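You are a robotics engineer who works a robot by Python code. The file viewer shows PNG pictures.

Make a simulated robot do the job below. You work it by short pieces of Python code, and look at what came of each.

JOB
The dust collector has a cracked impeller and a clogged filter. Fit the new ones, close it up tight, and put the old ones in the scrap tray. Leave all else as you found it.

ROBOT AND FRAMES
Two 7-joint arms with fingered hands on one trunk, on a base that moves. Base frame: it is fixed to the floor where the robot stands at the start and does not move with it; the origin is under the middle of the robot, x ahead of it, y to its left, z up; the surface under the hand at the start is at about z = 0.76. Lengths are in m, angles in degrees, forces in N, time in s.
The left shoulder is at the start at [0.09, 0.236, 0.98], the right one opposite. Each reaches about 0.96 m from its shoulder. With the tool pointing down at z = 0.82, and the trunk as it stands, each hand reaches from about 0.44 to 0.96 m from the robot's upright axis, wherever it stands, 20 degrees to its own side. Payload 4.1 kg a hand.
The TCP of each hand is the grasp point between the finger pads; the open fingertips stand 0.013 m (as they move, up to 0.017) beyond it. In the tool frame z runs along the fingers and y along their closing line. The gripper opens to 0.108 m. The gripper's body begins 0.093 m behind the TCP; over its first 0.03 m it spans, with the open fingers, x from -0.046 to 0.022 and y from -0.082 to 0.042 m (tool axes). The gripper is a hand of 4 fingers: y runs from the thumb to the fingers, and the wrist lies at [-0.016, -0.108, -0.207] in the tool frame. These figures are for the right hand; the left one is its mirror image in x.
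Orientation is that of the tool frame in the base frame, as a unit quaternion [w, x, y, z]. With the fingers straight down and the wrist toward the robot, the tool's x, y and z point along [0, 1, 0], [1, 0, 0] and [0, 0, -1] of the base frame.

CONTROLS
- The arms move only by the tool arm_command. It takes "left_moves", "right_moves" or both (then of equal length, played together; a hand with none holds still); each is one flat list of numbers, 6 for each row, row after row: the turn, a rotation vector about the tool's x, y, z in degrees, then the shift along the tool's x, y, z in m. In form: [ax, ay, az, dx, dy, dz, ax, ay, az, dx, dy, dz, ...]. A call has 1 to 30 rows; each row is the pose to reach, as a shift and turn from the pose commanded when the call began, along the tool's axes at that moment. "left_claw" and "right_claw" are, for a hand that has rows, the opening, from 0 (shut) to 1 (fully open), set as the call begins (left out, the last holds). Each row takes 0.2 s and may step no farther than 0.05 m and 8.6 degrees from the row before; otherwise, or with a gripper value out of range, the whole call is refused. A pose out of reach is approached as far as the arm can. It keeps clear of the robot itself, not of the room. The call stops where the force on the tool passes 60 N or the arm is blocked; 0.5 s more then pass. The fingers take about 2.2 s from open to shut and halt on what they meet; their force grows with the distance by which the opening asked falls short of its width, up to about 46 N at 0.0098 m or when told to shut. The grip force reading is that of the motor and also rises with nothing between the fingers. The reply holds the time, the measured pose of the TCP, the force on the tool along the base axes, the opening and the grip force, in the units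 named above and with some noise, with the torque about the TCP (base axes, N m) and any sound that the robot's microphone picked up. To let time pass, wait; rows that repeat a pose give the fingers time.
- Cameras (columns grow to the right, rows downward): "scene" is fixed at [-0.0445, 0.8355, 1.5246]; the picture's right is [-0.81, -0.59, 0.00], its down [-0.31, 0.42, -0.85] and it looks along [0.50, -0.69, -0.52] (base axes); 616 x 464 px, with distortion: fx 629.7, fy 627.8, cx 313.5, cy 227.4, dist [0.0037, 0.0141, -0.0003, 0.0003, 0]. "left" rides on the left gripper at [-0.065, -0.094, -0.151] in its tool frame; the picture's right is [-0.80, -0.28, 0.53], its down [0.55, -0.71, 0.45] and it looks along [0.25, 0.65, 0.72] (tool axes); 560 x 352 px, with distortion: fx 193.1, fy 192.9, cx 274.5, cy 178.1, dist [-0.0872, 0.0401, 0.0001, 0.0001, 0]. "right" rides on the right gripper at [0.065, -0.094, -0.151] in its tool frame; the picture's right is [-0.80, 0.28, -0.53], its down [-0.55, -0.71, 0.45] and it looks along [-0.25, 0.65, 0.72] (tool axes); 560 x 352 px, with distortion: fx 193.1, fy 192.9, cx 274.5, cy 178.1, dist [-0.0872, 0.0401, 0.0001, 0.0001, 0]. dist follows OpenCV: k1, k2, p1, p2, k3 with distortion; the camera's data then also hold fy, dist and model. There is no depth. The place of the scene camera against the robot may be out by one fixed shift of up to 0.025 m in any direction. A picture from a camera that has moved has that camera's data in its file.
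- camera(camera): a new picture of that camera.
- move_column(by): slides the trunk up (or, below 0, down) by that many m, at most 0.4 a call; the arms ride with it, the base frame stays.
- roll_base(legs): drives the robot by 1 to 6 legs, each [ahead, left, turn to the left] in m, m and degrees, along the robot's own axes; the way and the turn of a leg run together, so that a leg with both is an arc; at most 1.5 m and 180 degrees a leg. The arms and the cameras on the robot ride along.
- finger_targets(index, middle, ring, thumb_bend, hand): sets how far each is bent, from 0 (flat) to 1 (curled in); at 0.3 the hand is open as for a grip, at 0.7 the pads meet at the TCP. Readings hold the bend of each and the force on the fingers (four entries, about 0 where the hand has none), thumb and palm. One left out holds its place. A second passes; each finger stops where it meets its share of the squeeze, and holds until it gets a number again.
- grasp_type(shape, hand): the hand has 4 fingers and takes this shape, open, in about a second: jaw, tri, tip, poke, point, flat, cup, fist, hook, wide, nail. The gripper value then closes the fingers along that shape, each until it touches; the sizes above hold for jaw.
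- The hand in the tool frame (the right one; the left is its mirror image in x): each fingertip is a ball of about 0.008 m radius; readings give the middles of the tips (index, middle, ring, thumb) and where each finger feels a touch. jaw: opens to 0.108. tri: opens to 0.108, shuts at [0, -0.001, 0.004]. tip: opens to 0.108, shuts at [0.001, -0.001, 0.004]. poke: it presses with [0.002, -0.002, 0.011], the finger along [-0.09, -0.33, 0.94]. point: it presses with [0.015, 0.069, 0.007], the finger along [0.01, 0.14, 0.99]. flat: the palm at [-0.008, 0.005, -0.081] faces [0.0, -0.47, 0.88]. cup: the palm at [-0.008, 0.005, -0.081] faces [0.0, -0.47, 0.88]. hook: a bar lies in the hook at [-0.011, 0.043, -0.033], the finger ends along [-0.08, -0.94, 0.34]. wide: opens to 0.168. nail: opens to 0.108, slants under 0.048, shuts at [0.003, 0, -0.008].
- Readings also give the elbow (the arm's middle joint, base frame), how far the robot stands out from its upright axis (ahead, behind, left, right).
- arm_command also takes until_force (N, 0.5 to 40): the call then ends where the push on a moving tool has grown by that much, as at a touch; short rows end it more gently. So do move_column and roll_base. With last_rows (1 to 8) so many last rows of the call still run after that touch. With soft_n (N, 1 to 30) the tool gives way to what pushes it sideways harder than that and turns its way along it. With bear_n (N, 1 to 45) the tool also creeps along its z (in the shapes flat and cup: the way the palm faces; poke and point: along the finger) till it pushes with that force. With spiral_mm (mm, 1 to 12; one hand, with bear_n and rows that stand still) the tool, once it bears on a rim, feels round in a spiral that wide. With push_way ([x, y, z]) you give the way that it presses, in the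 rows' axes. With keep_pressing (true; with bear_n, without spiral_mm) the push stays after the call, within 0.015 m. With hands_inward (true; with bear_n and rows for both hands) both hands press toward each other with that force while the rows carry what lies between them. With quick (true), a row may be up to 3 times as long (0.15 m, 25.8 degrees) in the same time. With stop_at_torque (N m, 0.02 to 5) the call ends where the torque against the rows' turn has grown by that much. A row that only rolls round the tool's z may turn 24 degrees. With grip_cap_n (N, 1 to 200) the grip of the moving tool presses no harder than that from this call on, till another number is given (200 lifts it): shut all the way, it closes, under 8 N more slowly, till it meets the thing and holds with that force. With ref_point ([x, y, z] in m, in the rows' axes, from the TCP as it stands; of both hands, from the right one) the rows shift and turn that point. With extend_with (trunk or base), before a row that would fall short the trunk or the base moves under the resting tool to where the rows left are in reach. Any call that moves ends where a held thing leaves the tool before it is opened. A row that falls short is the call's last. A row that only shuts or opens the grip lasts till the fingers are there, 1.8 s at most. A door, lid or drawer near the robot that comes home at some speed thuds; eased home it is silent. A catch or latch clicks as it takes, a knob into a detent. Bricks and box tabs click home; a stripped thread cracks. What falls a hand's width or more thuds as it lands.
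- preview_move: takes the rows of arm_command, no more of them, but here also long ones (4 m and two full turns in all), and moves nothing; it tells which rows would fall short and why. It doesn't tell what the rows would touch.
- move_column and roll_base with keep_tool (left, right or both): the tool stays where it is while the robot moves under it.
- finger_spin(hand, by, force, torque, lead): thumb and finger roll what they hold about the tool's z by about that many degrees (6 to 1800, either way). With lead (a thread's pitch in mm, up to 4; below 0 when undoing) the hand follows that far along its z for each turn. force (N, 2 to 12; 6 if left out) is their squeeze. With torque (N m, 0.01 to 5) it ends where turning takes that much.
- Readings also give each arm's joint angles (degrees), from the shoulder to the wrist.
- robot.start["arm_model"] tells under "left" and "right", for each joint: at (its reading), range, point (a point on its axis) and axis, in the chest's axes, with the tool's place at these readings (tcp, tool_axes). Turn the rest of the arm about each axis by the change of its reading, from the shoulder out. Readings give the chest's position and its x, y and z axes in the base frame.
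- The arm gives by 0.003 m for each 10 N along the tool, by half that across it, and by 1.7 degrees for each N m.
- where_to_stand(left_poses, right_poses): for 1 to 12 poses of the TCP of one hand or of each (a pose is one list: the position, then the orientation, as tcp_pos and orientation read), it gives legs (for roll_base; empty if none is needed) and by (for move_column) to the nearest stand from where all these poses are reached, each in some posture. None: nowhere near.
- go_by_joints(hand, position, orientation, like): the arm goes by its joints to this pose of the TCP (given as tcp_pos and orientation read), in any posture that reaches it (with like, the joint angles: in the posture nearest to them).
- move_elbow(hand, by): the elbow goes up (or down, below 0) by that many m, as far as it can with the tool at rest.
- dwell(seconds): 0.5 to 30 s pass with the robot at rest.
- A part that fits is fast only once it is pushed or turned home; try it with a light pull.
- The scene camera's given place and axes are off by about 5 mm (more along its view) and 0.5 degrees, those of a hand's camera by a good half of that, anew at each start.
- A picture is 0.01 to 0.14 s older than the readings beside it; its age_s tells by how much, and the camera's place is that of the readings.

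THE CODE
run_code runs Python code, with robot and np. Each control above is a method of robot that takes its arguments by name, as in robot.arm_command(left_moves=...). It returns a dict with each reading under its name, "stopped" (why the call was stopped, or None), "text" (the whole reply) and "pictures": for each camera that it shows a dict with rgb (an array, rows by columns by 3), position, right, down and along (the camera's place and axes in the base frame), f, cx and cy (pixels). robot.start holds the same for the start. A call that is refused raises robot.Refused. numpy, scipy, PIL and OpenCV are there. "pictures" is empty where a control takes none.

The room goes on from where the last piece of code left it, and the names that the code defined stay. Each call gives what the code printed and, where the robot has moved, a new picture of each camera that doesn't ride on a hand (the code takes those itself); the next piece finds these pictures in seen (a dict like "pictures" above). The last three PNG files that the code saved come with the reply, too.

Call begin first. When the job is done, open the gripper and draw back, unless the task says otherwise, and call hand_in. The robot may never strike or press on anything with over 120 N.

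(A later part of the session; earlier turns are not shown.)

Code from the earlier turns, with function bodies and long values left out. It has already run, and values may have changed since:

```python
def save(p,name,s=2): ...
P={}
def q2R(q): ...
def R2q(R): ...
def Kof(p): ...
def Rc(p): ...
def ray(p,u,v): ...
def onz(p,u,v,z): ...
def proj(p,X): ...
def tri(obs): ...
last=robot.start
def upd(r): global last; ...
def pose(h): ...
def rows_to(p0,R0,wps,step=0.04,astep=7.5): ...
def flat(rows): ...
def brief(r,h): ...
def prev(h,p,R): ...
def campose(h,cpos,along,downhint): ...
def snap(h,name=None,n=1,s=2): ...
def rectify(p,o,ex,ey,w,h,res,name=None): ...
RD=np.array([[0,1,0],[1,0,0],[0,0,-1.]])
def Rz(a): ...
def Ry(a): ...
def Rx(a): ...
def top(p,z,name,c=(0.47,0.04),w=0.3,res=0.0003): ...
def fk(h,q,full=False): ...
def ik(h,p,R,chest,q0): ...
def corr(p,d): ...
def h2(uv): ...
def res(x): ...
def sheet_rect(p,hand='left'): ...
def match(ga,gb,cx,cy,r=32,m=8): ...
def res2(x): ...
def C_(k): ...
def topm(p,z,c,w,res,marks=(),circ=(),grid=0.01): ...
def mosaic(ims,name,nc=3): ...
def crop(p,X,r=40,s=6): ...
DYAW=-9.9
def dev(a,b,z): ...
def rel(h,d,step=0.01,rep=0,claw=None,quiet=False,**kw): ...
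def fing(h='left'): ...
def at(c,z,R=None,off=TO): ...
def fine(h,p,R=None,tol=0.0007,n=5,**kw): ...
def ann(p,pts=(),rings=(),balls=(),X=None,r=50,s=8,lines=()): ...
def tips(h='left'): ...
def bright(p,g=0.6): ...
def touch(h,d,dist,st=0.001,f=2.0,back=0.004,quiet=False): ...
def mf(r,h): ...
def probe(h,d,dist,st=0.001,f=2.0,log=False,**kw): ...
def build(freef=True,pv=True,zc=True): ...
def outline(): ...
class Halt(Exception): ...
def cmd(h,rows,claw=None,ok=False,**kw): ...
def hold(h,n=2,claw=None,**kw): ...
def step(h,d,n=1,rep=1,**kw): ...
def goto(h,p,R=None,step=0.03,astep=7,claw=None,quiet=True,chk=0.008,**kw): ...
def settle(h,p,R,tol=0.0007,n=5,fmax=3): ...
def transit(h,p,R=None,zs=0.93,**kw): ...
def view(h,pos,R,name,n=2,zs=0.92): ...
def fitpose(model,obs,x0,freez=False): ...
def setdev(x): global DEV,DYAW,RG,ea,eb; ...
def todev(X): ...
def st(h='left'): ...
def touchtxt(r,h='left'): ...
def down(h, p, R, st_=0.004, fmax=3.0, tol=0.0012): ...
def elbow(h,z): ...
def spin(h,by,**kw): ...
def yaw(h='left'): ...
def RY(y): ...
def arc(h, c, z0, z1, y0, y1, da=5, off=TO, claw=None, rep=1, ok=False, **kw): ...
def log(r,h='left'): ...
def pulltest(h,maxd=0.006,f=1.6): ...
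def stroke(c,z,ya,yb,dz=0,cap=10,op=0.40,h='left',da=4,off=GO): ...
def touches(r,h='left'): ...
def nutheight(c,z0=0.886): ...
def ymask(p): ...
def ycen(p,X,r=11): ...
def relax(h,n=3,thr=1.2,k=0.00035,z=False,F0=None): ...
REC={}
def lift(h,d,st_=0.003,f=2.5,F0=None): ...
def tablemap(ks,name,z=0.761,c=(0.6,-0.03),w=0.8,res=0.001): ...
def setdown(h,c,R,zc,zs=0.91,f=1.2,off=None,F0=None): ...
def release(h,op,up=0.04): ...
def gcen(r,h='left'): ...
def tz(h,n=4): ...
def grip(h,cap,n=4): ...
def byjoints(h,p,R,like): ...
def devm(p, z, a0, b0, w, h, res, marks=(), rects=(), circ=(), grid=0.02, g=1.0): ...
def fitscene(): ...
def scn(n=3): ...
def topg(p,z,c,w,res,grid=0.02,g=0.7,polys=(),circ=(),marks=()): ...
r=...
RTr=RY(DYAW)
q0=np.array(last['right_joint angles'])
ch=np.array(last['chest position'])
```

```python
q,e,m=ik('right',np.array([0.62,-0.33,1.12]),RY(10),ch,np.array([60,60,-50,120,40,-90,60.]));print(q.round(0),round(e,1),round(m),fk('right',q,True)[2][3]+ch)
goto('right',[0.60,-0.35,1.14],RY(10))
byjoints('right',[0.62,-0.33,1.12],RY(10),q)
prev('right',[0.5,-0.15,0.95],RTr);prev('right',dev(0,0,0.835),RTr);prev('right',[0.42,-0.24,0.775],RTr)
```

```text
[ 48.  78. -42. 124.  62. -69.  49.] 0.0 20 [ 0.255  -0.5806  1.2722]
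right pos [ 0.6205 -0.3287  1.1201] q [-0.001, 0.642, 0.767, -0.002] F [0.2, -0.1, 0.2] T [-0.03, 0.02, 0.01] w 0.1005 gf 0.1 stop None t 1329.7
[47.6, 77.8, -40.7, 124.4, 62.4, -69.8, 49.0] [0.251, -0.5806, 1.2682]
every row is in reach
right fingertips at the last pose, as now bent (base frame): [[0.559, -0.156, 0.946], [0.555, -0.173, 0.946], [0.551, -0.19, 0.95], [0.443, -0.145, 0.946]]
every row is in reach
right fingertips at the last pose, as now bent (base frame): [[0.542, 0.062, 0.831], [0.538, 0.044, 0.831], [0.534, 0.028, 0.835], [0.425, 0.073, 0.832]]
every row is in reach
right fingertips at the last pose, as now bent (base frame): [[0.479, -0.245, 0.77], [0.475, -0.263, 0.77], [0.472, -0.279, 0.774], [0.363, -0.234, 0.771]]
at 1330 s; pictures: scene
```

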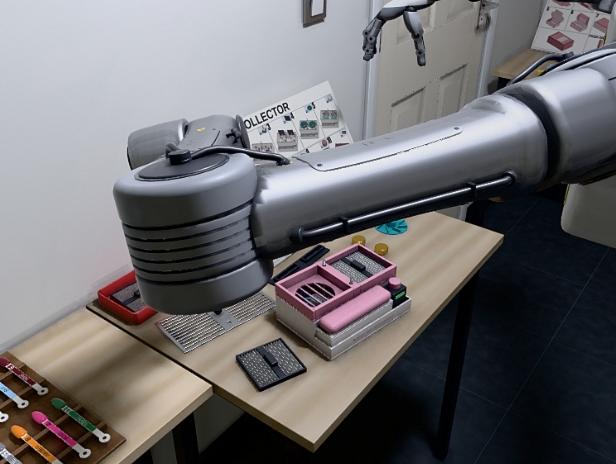

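```python
hold('right',1,0.72)
goto('right',[0.52,-0.15,0.95],RTr)
fine('right',dev(0,0,0.90),RTr);print(last['right_joint angles'],last['right_fingertips'])
fine('right',dev(0,0,0.868),RTr,step=0.01)
p=snap('right','r0',n=2);p['h']='right'
p=snap('left','l0',n=2)
def alltips(h):
    p,R=pose(h);return [p+R@np.array(t) for t in last[h+'_fingertips']]
def traybox(z,ha=0.051,hb=0.1015,c=(0,0)): return [dev(c[0]+a*ha,c[1]+b*hb,z) for a,b in [(1,1),(1,-1),(-1,-1),(-1,1),(1,1)]]
mosaic([ann(bright(C_('r0')),balls=[(t,0.008) for t in alltips('right')],lines=[traybox(0.8445)],X=dev(0,-0.02,0.85),r=100,s=4),ann(bright(scn()),balls=[(t,0.008) for t in alltips('right')],lines=[traybox(0.8445)],X=dev(0,0,0.85),r=80,s=5)],'m1.png',2)
```

```text
right at [0.4821 0.0672 0.8997] err mm [ 0.2 -0.1 -0.3] F [0.3, 0.1, -0.5] elbow [0.3666, -0.2528, 1.0292]
[46.8, 12.8, -77.9, 114.4, 11.5, -114.3, 103.9] [[0.0079, 0.0682, 0.0005], [-0.0096, 0.0675, 0.0007], [-0.0274, 0.069, -0.0031], [-0.008, -0.0672, -0.0021]]
right at [0.4808 0.0674 0.8681] err mm [-1.1  0.1  0.1] F [-0.4, -0.3, 0.9] elbow [0.356, -0.2568, 1.0195]
at 1341 s; pictures: scene, r0.png, l0.png, m1.png
```

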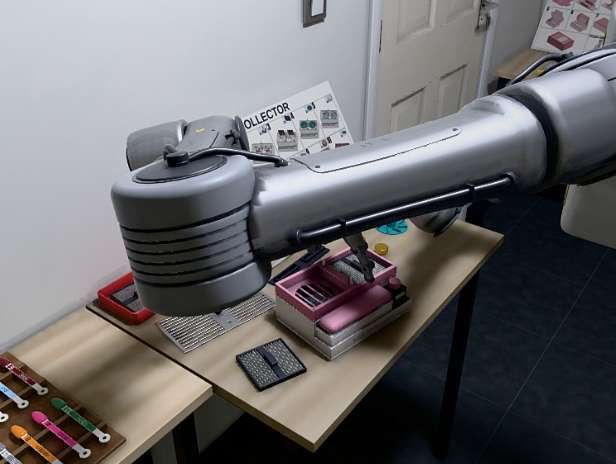

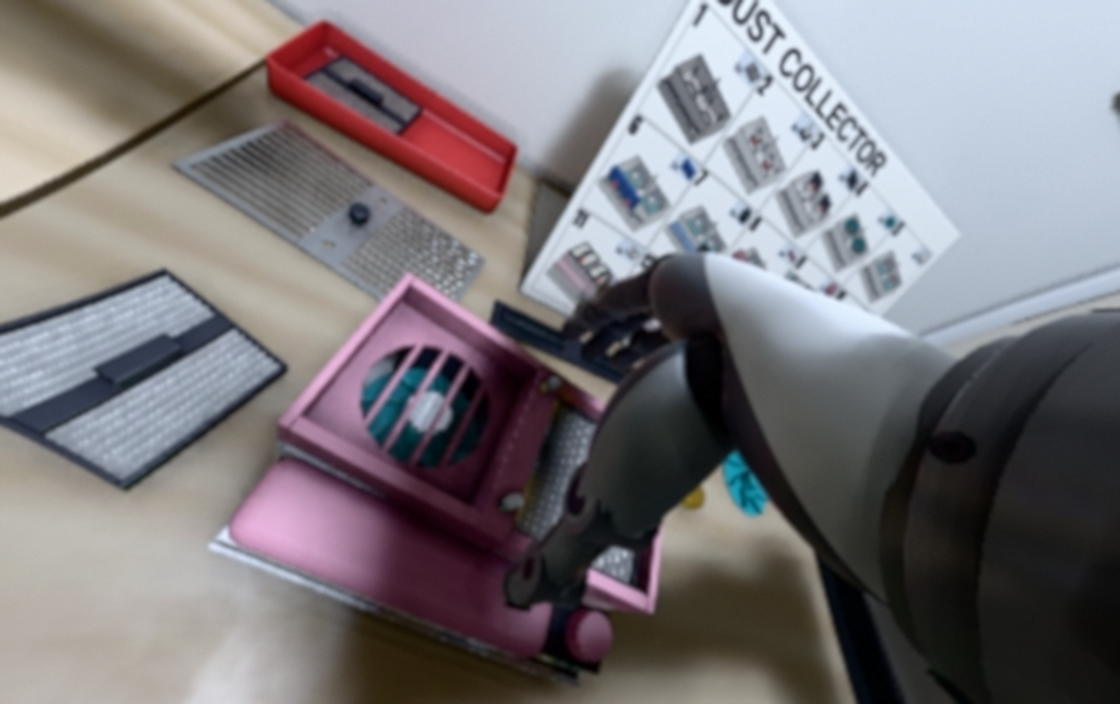

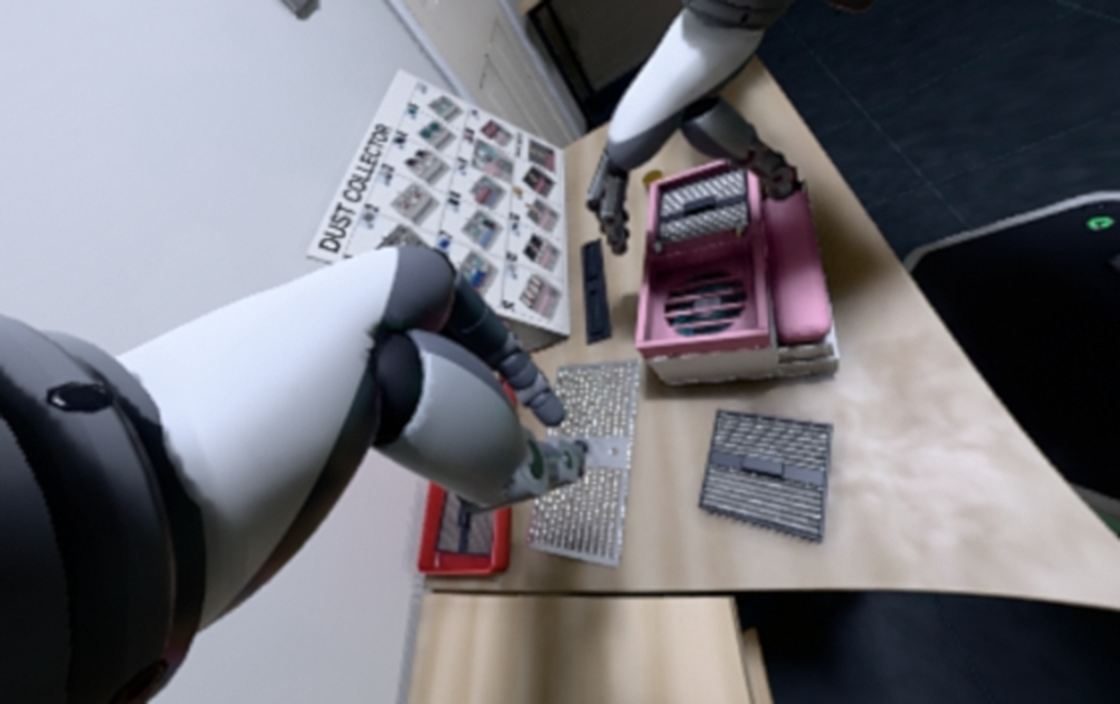

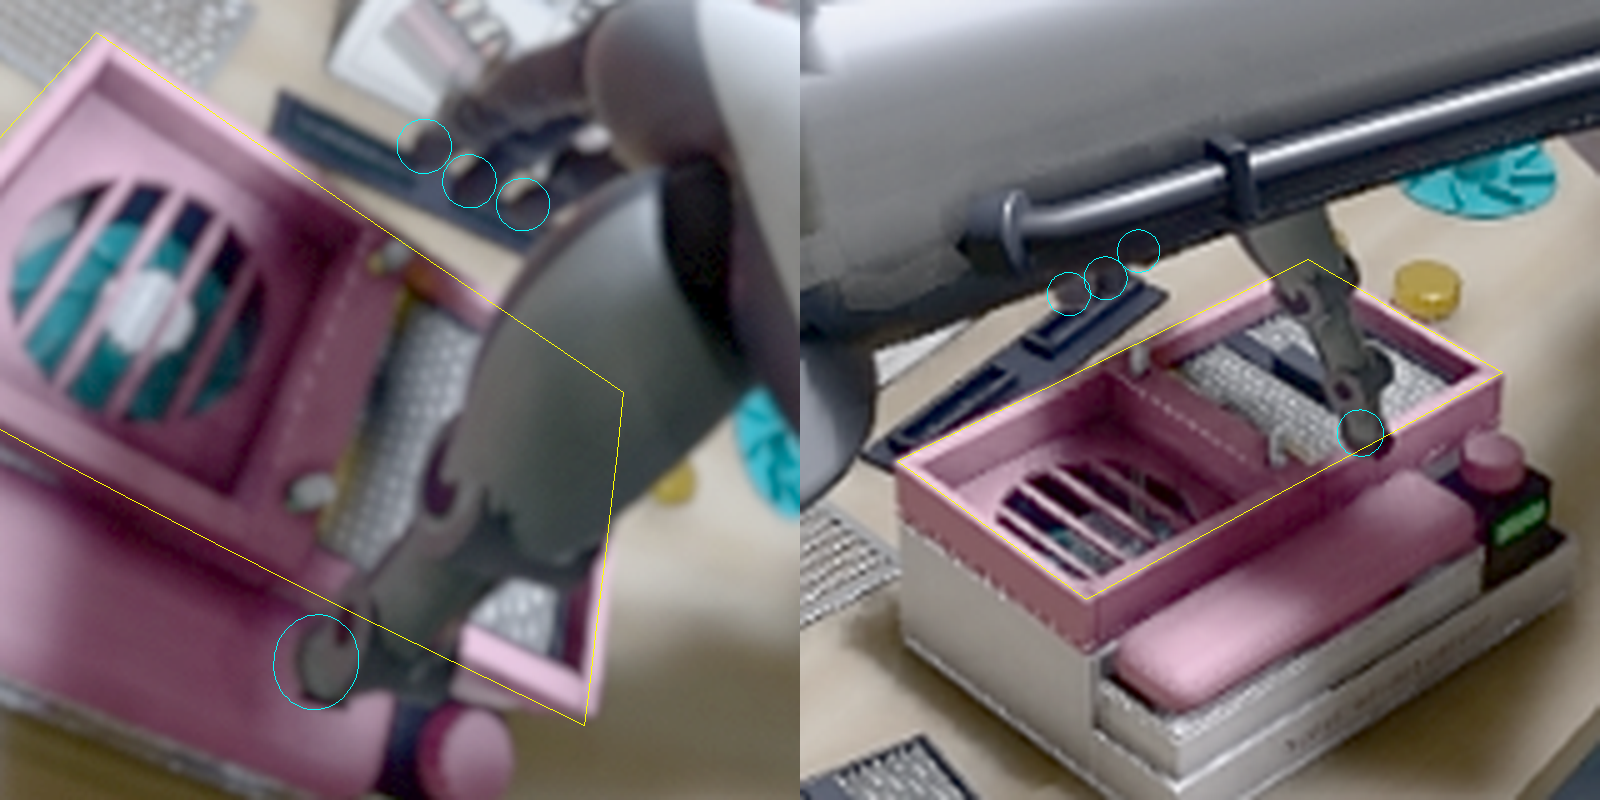

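```python
def log(r,h='left'):
    p,R=pose(h);t=np.array(last[h+'_fingertips']);mid=(t[0]+t[3])/2;ff=r[h+'_finger forces']
    print('yaw %.1f'%yaw(h),'tcp',p,'mid',(p+R@mid).round(4),'mid_t',(mid*1000).round(1),'w',r[h+'_grip_width'],'ff',ff[:3],ff[4],'F',mf(r,h).round(1),'T',r[h+'_torque'])
elbow('right',1.16)
fine('right',dev(0,0,0.866),RTr)
print(down('right',dev(0,0,0.8365),RTr,st_=0.003,fmax=1.5));log(last,'right')
r=hold('right',10,0.0,grip_cap_n=7);log(r,'right');touchtxt(r,'right')
print(relax('right'))
r=grip('right',16,6);log(r,'right');touchtxt(r,'right')
print(relax('right'));log(last,'right');print(last['right_joint angles'],last['right_fingertips'])
p=snap('right','r1',n=2);p['h']='right'
p=snap('left','l1',n=2)
```

```text
elbow [0.4526, -0.245, 1.162] [70.9, 17.3, -102.0, 115.6, 32.3, -98.8, 134.1]
right at [0.482  0.0671 0.8665] err mm [ 0.1 -0.2  0.5] F [-0.1, 1.4, -0.2] elbow [0.4476, -0.2461, 1.1587]
True
yaw -12.8 tcp [0.4828 0.0676 0.8351] mid [0.4833 0.0674 0.8359] mid_t [-0.   0.5 -0.8] w 0.1208 ff [0.1, 0.0, 0.0] 0.3 F [-0.4 -0.1  0.2] T [-0.01, 0.0, 0.05]
yaw -12.8 tcp [0.4813 0.0683 0.8373] mid [0.4822 0.0691 0.8343] mid_t [0.9 0.8 2.9] w 0.0993 ff [2.8, 3.0, 1.2] 10.5 F [-0.6 -0.1  4. ] T [0.03, 0.32, 0.11]
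right_touch: [[0.0084, 0.0523, -0.0062], [-0.0104, 0.0525, 0.0034], [-0.0269, 0.0526, -0.0007], [-0.006, -0.0574, 0.0007]]
[-0.92 -0.26  4.78]
yaw -12.8 tcp [0.4813 0.0683 0.8377] mid [0.4827 0.0689 0.8345] mid_t [0.9 1.2 3.2] w 0.1008 ff [9.6, 5.1, 2.4] 19.9 F [-1.4 -0.3  5.2] T [0.08, 0.21, 0.03]
right_touch: [[0.0081, 0.0518, -0.0059], [-0.0084, 0.0529, 0.004], [-0.0267, 0.0529, 0.0016], [-0.0059, -0.0534, -0.0041]]
[1.09 0.19 4.87]
yaw -12.8 tcp [0.4811 0.0682 0.8378] mid [0.4831 0.0686 0.8351] mid_t [0.9 1.9 2.7] w 0.1013 ff [10.1, 6.1, 2.4] 19.1 F [1.1 0.2 4.9] T [0.07, 0.21, 0.01]
[68.7, 16.6, -104.1, 112.4, 29.8, -96.0, 134.2] [[0.0085, 0.0606, 0.0038], [-0.0091, 0.0583, 0.0041], [-0.0268, 0.0592, 0.0013], [-0.0068, -0.0568, 0.0016]]
at 1361 s; pictures: scene, r1.png, l1.png
```

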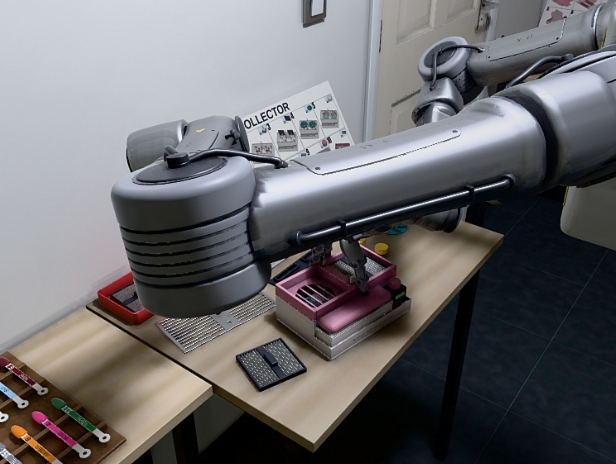

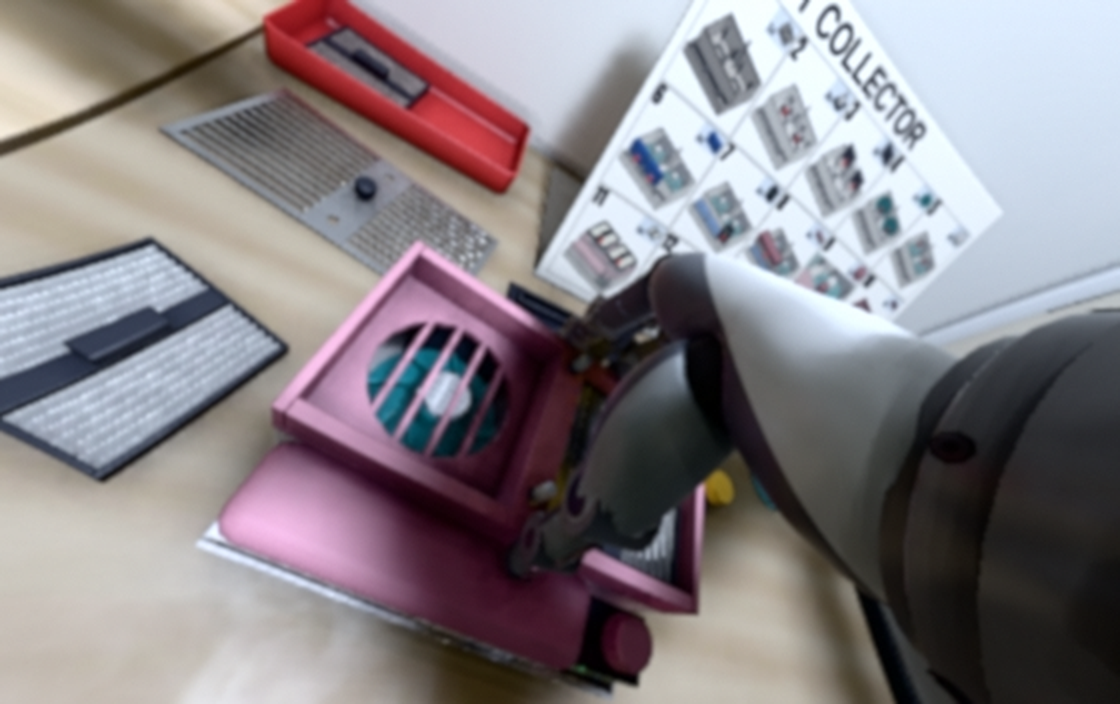

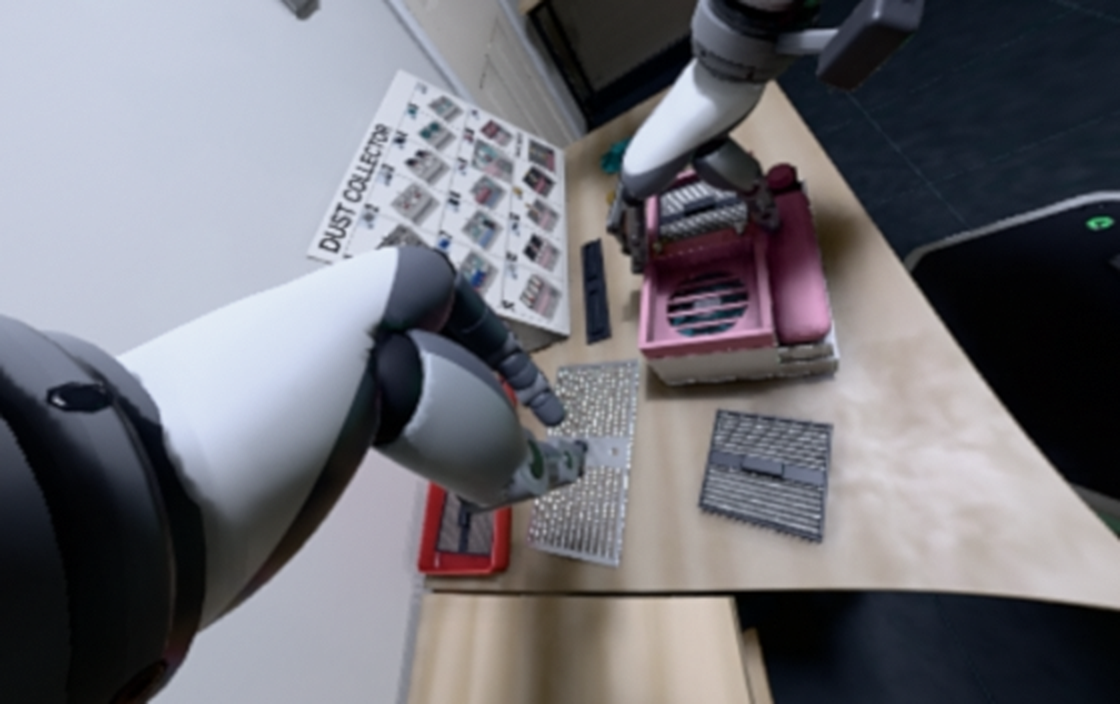

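```python
TRAJ=[]
REC['tray_seated']=dict(pose=pose('right'),tips=last['right_fingertips'],touch=last['right_touch'],img=P['r1'])
for i in range(26):
    r=step('right',[0,0,0.0015 if i<6 else 0.002],1,3);F=mf(r,'right')
    if np.linalg.norm(F[:2])>1.0: F=relax('right',thr=0.8)
    TRAJ.append((pose('right'),F));print(pose('right')[0],F.round(1),last['right_torque'],round(yaw('right'),1))
    if F[2]<-4.5: print('too much');break
touchtxt(last,'right')
p=snap('right','r2',n=2);p['h']='right'
p=snap('left','l2',n=2)
mosaic([crop(bright(scn()),dev(0,0,0.85),80,5),crop(bright(P['l2']),dev(0,0,0.85),66,6)],'m1.png',2)
```

```text
[0.4825 0.0679 0.839 ] [ 0.4 -0.4  2.7] [0.05, 0.08, 0.06] -12.7
[0.4827 0.0679 0.8395] [-0.3 -0.4 -0.3] [0.07, 0.06, -0.03] -12.8
[0.482  0.0675 0.8409] [-0.  -0.8 -1. ] [0.03, 0.01, -0.02] -12.8
[0.4821 0.0669 0.8413] [-0.5 -0.  -1.2] [0.03, 0.05, 0.02] -12.8
[0.4825 0.068  0.8432] [ 0.  -0.1 -1.4] [0.04, -0.04, -0.01] -12.8
[0.4816 0.0673 0.8447] [-0.1 -0.8 -1.5] [0.02, 0.04, -0.01] -12.8
[0.4811 0.0672 0.8478] [ 0.1  0.  -1.3] [-0.01, -0.01, 0.0] -12.8
[0.4816 0.0687 0.8481] [-0.2 -0.2 -1.2] [0.0, 0.0, -0.02] -12.8
[0.4822 0.0686 0.8503] [-0.3 -0.9 -1.3] [0.03, 0.01, -0.01] -12.8
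[0.4823 0.0676 0.8532] [-0.  -0.6 -1.4] [0.02, 0.02, -0.01] -12.8
[0.4819 0.0665 0.8553] [-0.2 -0.3 -1.5] [-0.01, -0.02, -0.03] -12.8
[0.4803 0.0665 0.8573] [ 0.1  0.  -1.2] [0.02, -0.01, 0.04] -12.8
[0.4817 0.0675 0.8592] [ 0.1 -0.4 -1.2] [0.03, 0.0, -0.01] -12.8
[0.4813 0.0673 0.8625] [-0.1  0.1 -1.3] [0.0, -0.03, 0.01] -12.8
[0.4825 0.0682 0.8635] [ 0.4  0.2 -1.5] [0.03, -0.01, -0.04] -12.8
[0.4819 0.0678 0.8654] [ 0.1 -0.2 -1.4] [-0.01, 0.0, 0.0] -12.8
[0.4809 0.0666 0.8675] [ 0.   0.3 -1.2] [0.02, 0.02, 0.02] -12.8
[0.4817 0.068  0.8695] [ 0.3  0.1 -1.2] [0.02, -0.03, 0.02] -12.8
[0.4818 0.0684 0.8709] [-0.1 -0.  -1.3] [0.01, 0.0, 0.02] -12.8
[0.4806 0.0661 0.8727] [-0.   0.2 -1.6] [-0.02, -0.01, -0.01] -12.8
[0.481  0.0668 0.8763] [ 0.3  0.4 -0.8] [0.02, 0.0, 0.02] -12.8
[0.4809 0.0678 0.8773] [ 0.1  0.2 -1.2] [0.02, 0.03, 0.0] -12.8
[0.4808 0.0661 0.8788] [ 0.1  0.  -1.3] [0.01, 0.01, 0.02] -12.8
[0.4818 0.0661 0.8812] [-0.2  0.2 -1.6] [0.02, -0.01, 0.0] -12.8
[0.4812 0.0671 0.883 ] [ 0.  -0.1 -1.2] [0.02, 0.04, 0.03] -12.8
[0.4811 0.0659 0.8855] [-0.1  0.1 -1.2] [0.02, 0.02, -0.01] -12.8
right_touch: [[0.0091, 0.0538, -0.0023], [-0.0091, 0.0538, 0.0035], [-0.0268, 0.0542, 0.0003], [-0.0063, -0.0507, -0.0043]]
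at 1413 s; pictures: scene, r2.png, l2.png, m1.png
```

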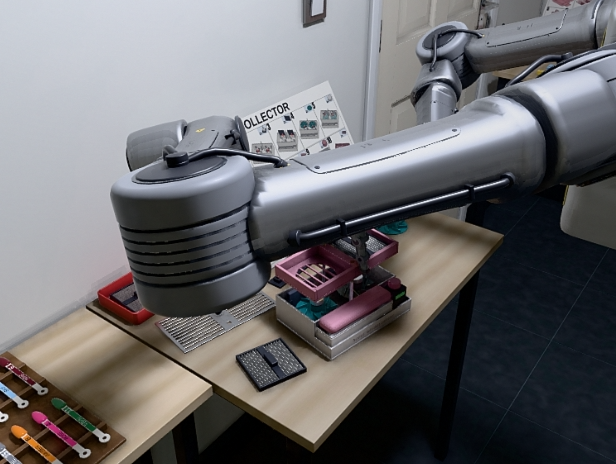

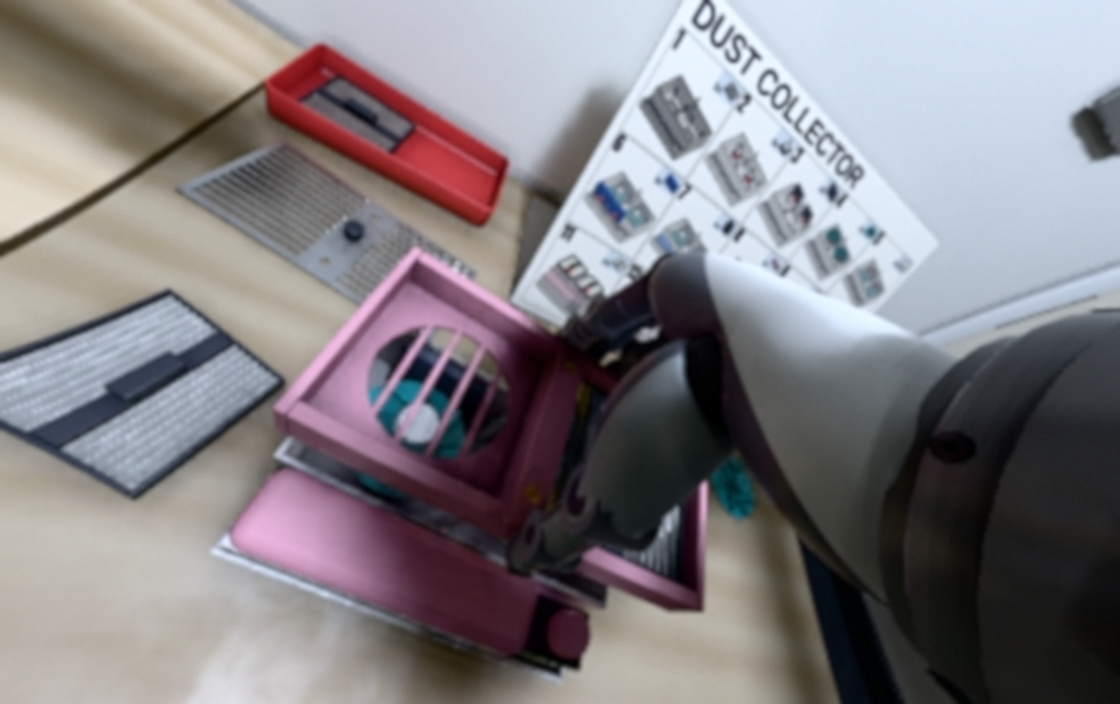

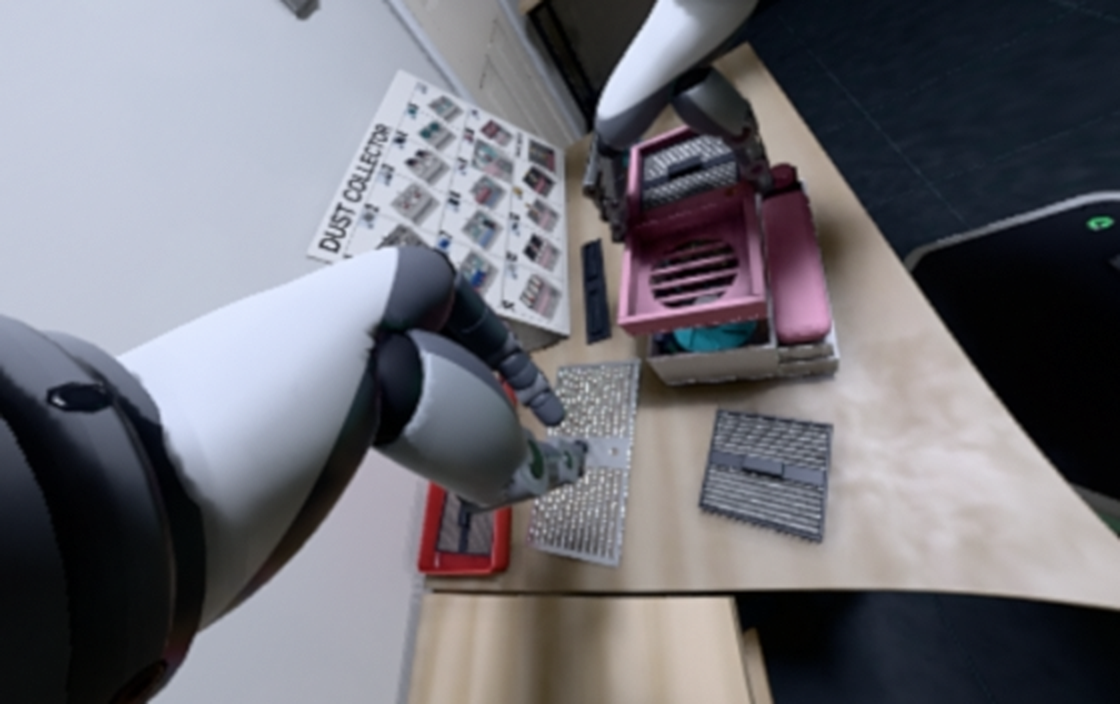

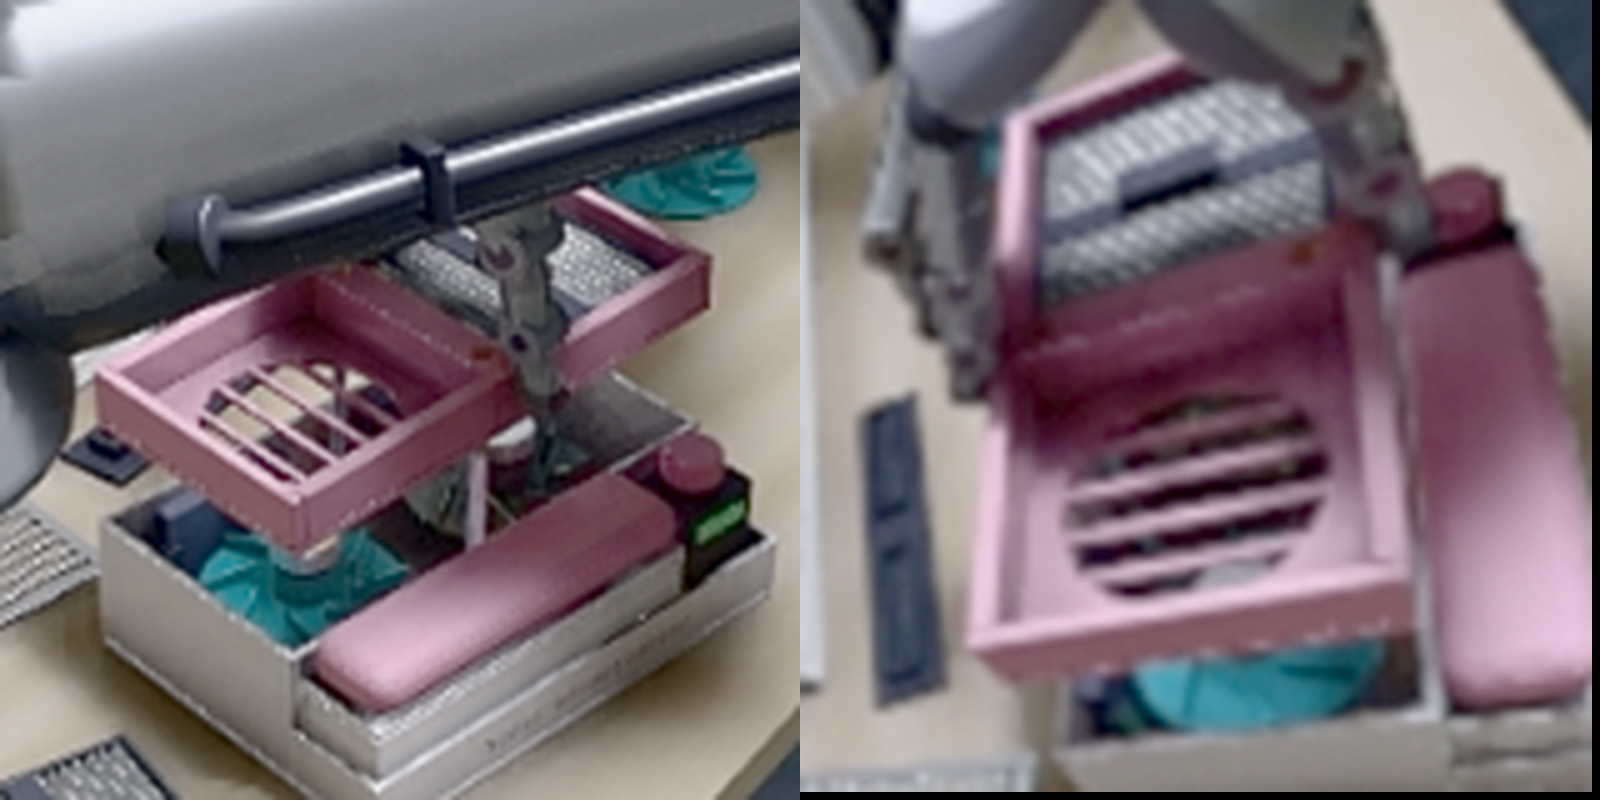

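```python
goto('right',pose('right')[0]+[0,0,0.025],step=0.01)
PT=np.array([0.415,-0.25,0])
goto('right',[0.43,-0.22,0.91],RY(0),step=0.015,astep=3);print(last['right_joint angles'],last['right_elbow'])
goto('right',[PT[0],PT[1],0.82],RY(0),step=0.012);print(last['right_joint angles'],last['right_elbow'])
fine('right',[PT[0],PT[1],0.792],RY(0),step=0.008)
probe('right',[0,0,-1],0.02,f=1.2,log=True);log(last,'right')
view('left',[0.545,0.035,0.92],Rz(-100)@Ry(10)@RD,'i1',zs=0.93)
view('left',[0.545,0.075,0.90],Rz(-40)@Ry(10)@RD,'i2',zs=0.90)
```

```text
[76.7, 66.0, -131.6, 144.0, -1.7, -73.0, 127.5] [0.3478, -0.5192, 1.3019]
[57.1, 66.1, -123.1, 132.1, -13.3, -68.6, 124.4] [0.3058, -0.5415, 1.2144]
right at [ 0.415  -0.2502  0.7926] err mm [ 0.  -0.2  0.6] F [-1.2, 0.5, -0.7] elbow [0.3056, -0.5388, 1.1998]
   [0.4156, -0.2495, 0.7911] [-0.   0.1 -0.1] [0.02, 0.02, 0.0] [8.4, 6.9, 3.5, 0.0, 18.7, 0.0]
   [0.4157, -0.2496, 0.7911] [-0.  -0.2 -0.2] [0.04, 0.02, 0.0] [8.6, 6.8, 3.5, 0.1, 18.8, 0.0]
   [0.415, -0.2505, 0.7893] [ 0.  -0.1 -0.1] [-0.01, 0.01, 0.0] [8.5, 6.9, 3.5, 0.0, 18.9, 0.0]
   [0.4161, -0.2513, 0.7873] [ 0.2 -0.1 -0.2] [0.01, 0.01, 0.02] [8.5, 7.0, 3.3, 0.1, 19.0, 0.1]
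   [0.4161, -0.2513, 0.7873] [ 0.2 -0.2 -0.1] [0.0, 0.0, -0.02] [8.5, 7.0, 3.7, 0.0, 19.3, 0.1]
   [0.4146, -0.2499, 0.7869] [-0.  -0.2 -0.4] [0.04, -0.03, -0.02] [8.0, 6.6, 3.7, 0.0, 18.3, 0.0]
   [0.4154, -0.2511, 0.7848] [ 0.1 -0.1 -0.3] [0.06, 0.0, 0.0] [8.4, 6.5, 3.9, 0.0, 18.3, 0.0]
   [0.4145, -0.2507, 0.7845] [-0.   0.1 -0.3] [0.04, -0.01, 0.0] [8.2, 6.5, 3.9, 0.0, 18.3, 0.0]
   [0.416, -0.2505, 0.7839] [0.  0.2 0.3] [0.04, -0.02, 0.01] [8.5, 6.6, 4.0, 0.0, 18.4, 0.0]
   [0.4153, -0.25, 0.7822] [-0.2 -0.1  0.4] [0.05, -0.03, 0.01] [8.8, 6.6, 3.9, 0.0, 18.6, 0.1]
   [0.4151, -0.2504, 0.7808] [ 0.2 -0.   0.9] [0.1, -0.07, -0.02] [9.4, 6.4, 3.8, 0.0, 18.7, 0.1]
   [0.4152, -0.2505, 0.7807] [-0.1  0.1  0.4] [0.11, -0.06, -0.01] [9.4, 6.6, 3.2, 0.1, 18.4, 0.0]
   [0.4143, -0.2508, 0.7807] [-0.5  0.2  2.6] [0.07, -0.16, 0.02] [9.8, 6.4, 3.2, 0.0, 18.6, 0.0]
probe [ 0.4143 -0.2508  0.7807] F [-0.5  0.2  2.6] T [0.07, -0.16, 0.02] ff [9.8, 6.4, 3.2, 0.0, 18.6, 0.0] None
yaw 0.3 tcp [ 0.4143 -0.2508  0.7807] mid [ 0.4165 -0.2499  0.7777] mid_t [0.9 2.3 3. ] w 0.1018 ff [9.8, 6.4, 3.2] 18.6 F [-0.6  0.3  1.6] T [0.07, -0.16, 0.02]
at 1451 s; pictures: scene, i1.png, i2.png
```

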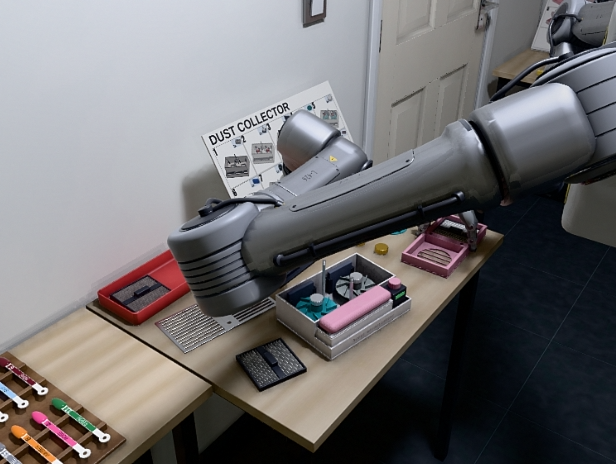

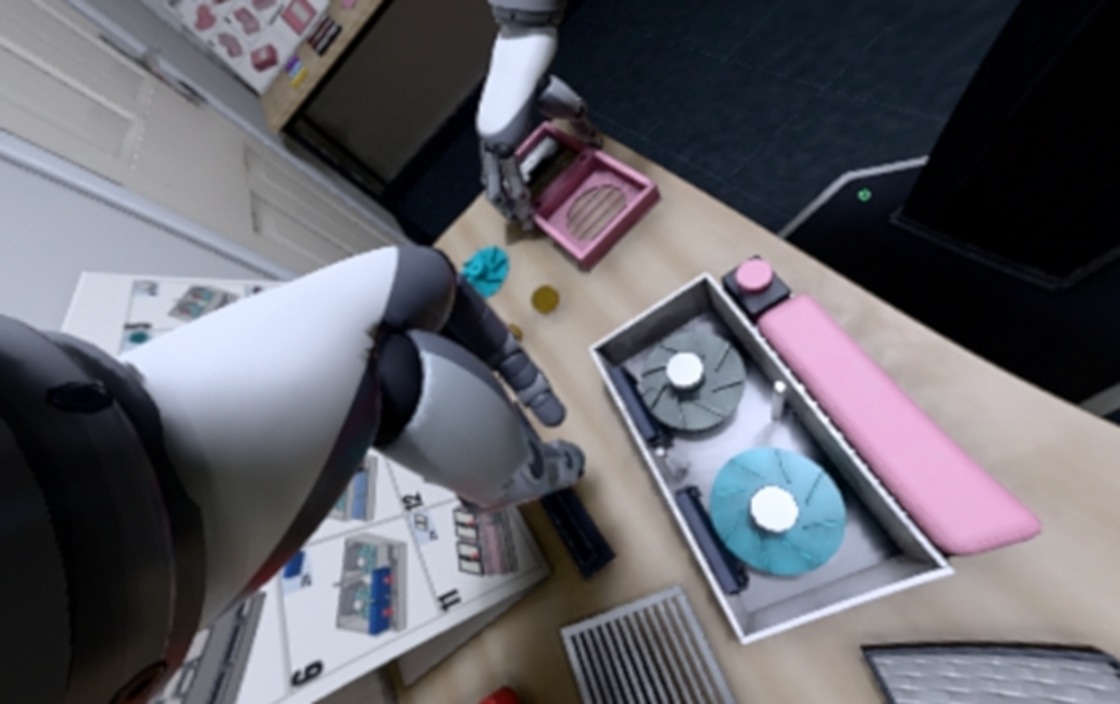

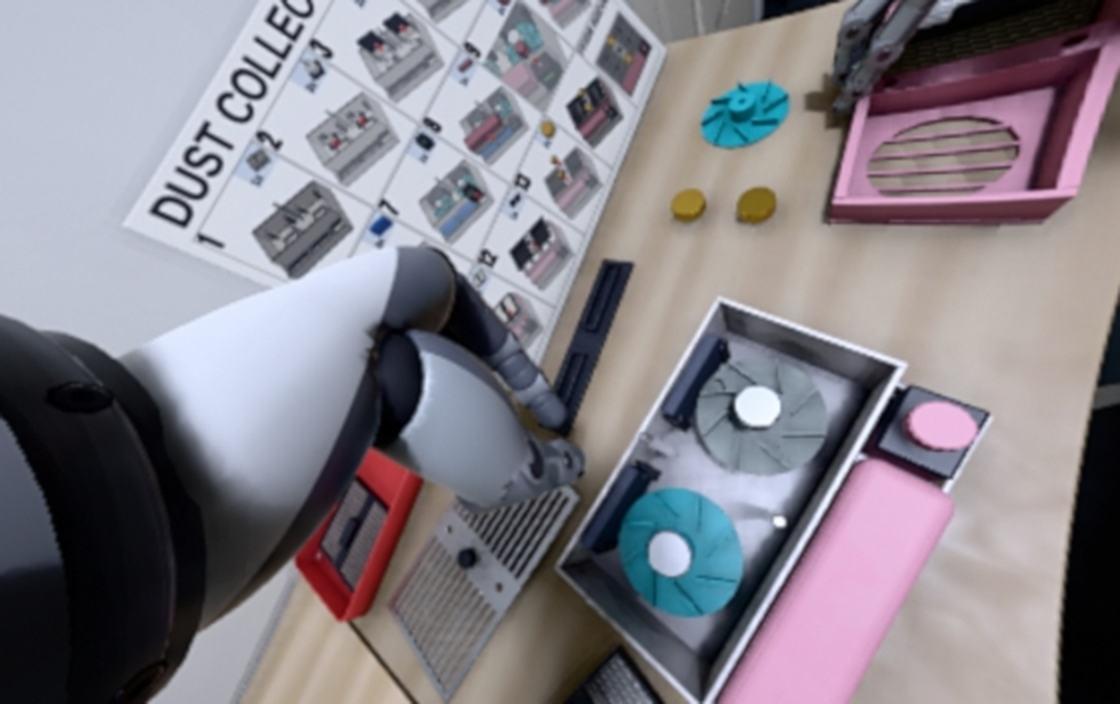

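```python
view('left',[0.555,0.03,0.875],Rz(-40)@Ry(12)@RD,'i3',zs=0.90,n=4)
view('left',[0.535,0.065,0.885],Rz(-75)@Ry(-3)@RD,'i4',zs=0.89,n=4)
mosaic([devm(C_(k),z,0,0,0.22,0.115,0.00028,g=0.8) for k in ['i1','i2','i3','i4'] for z in (0.80,0.819)],'m1.png',2)
```

```text
at 1458 s; pictures: scene, i3.png, i4.png, m1.png
```

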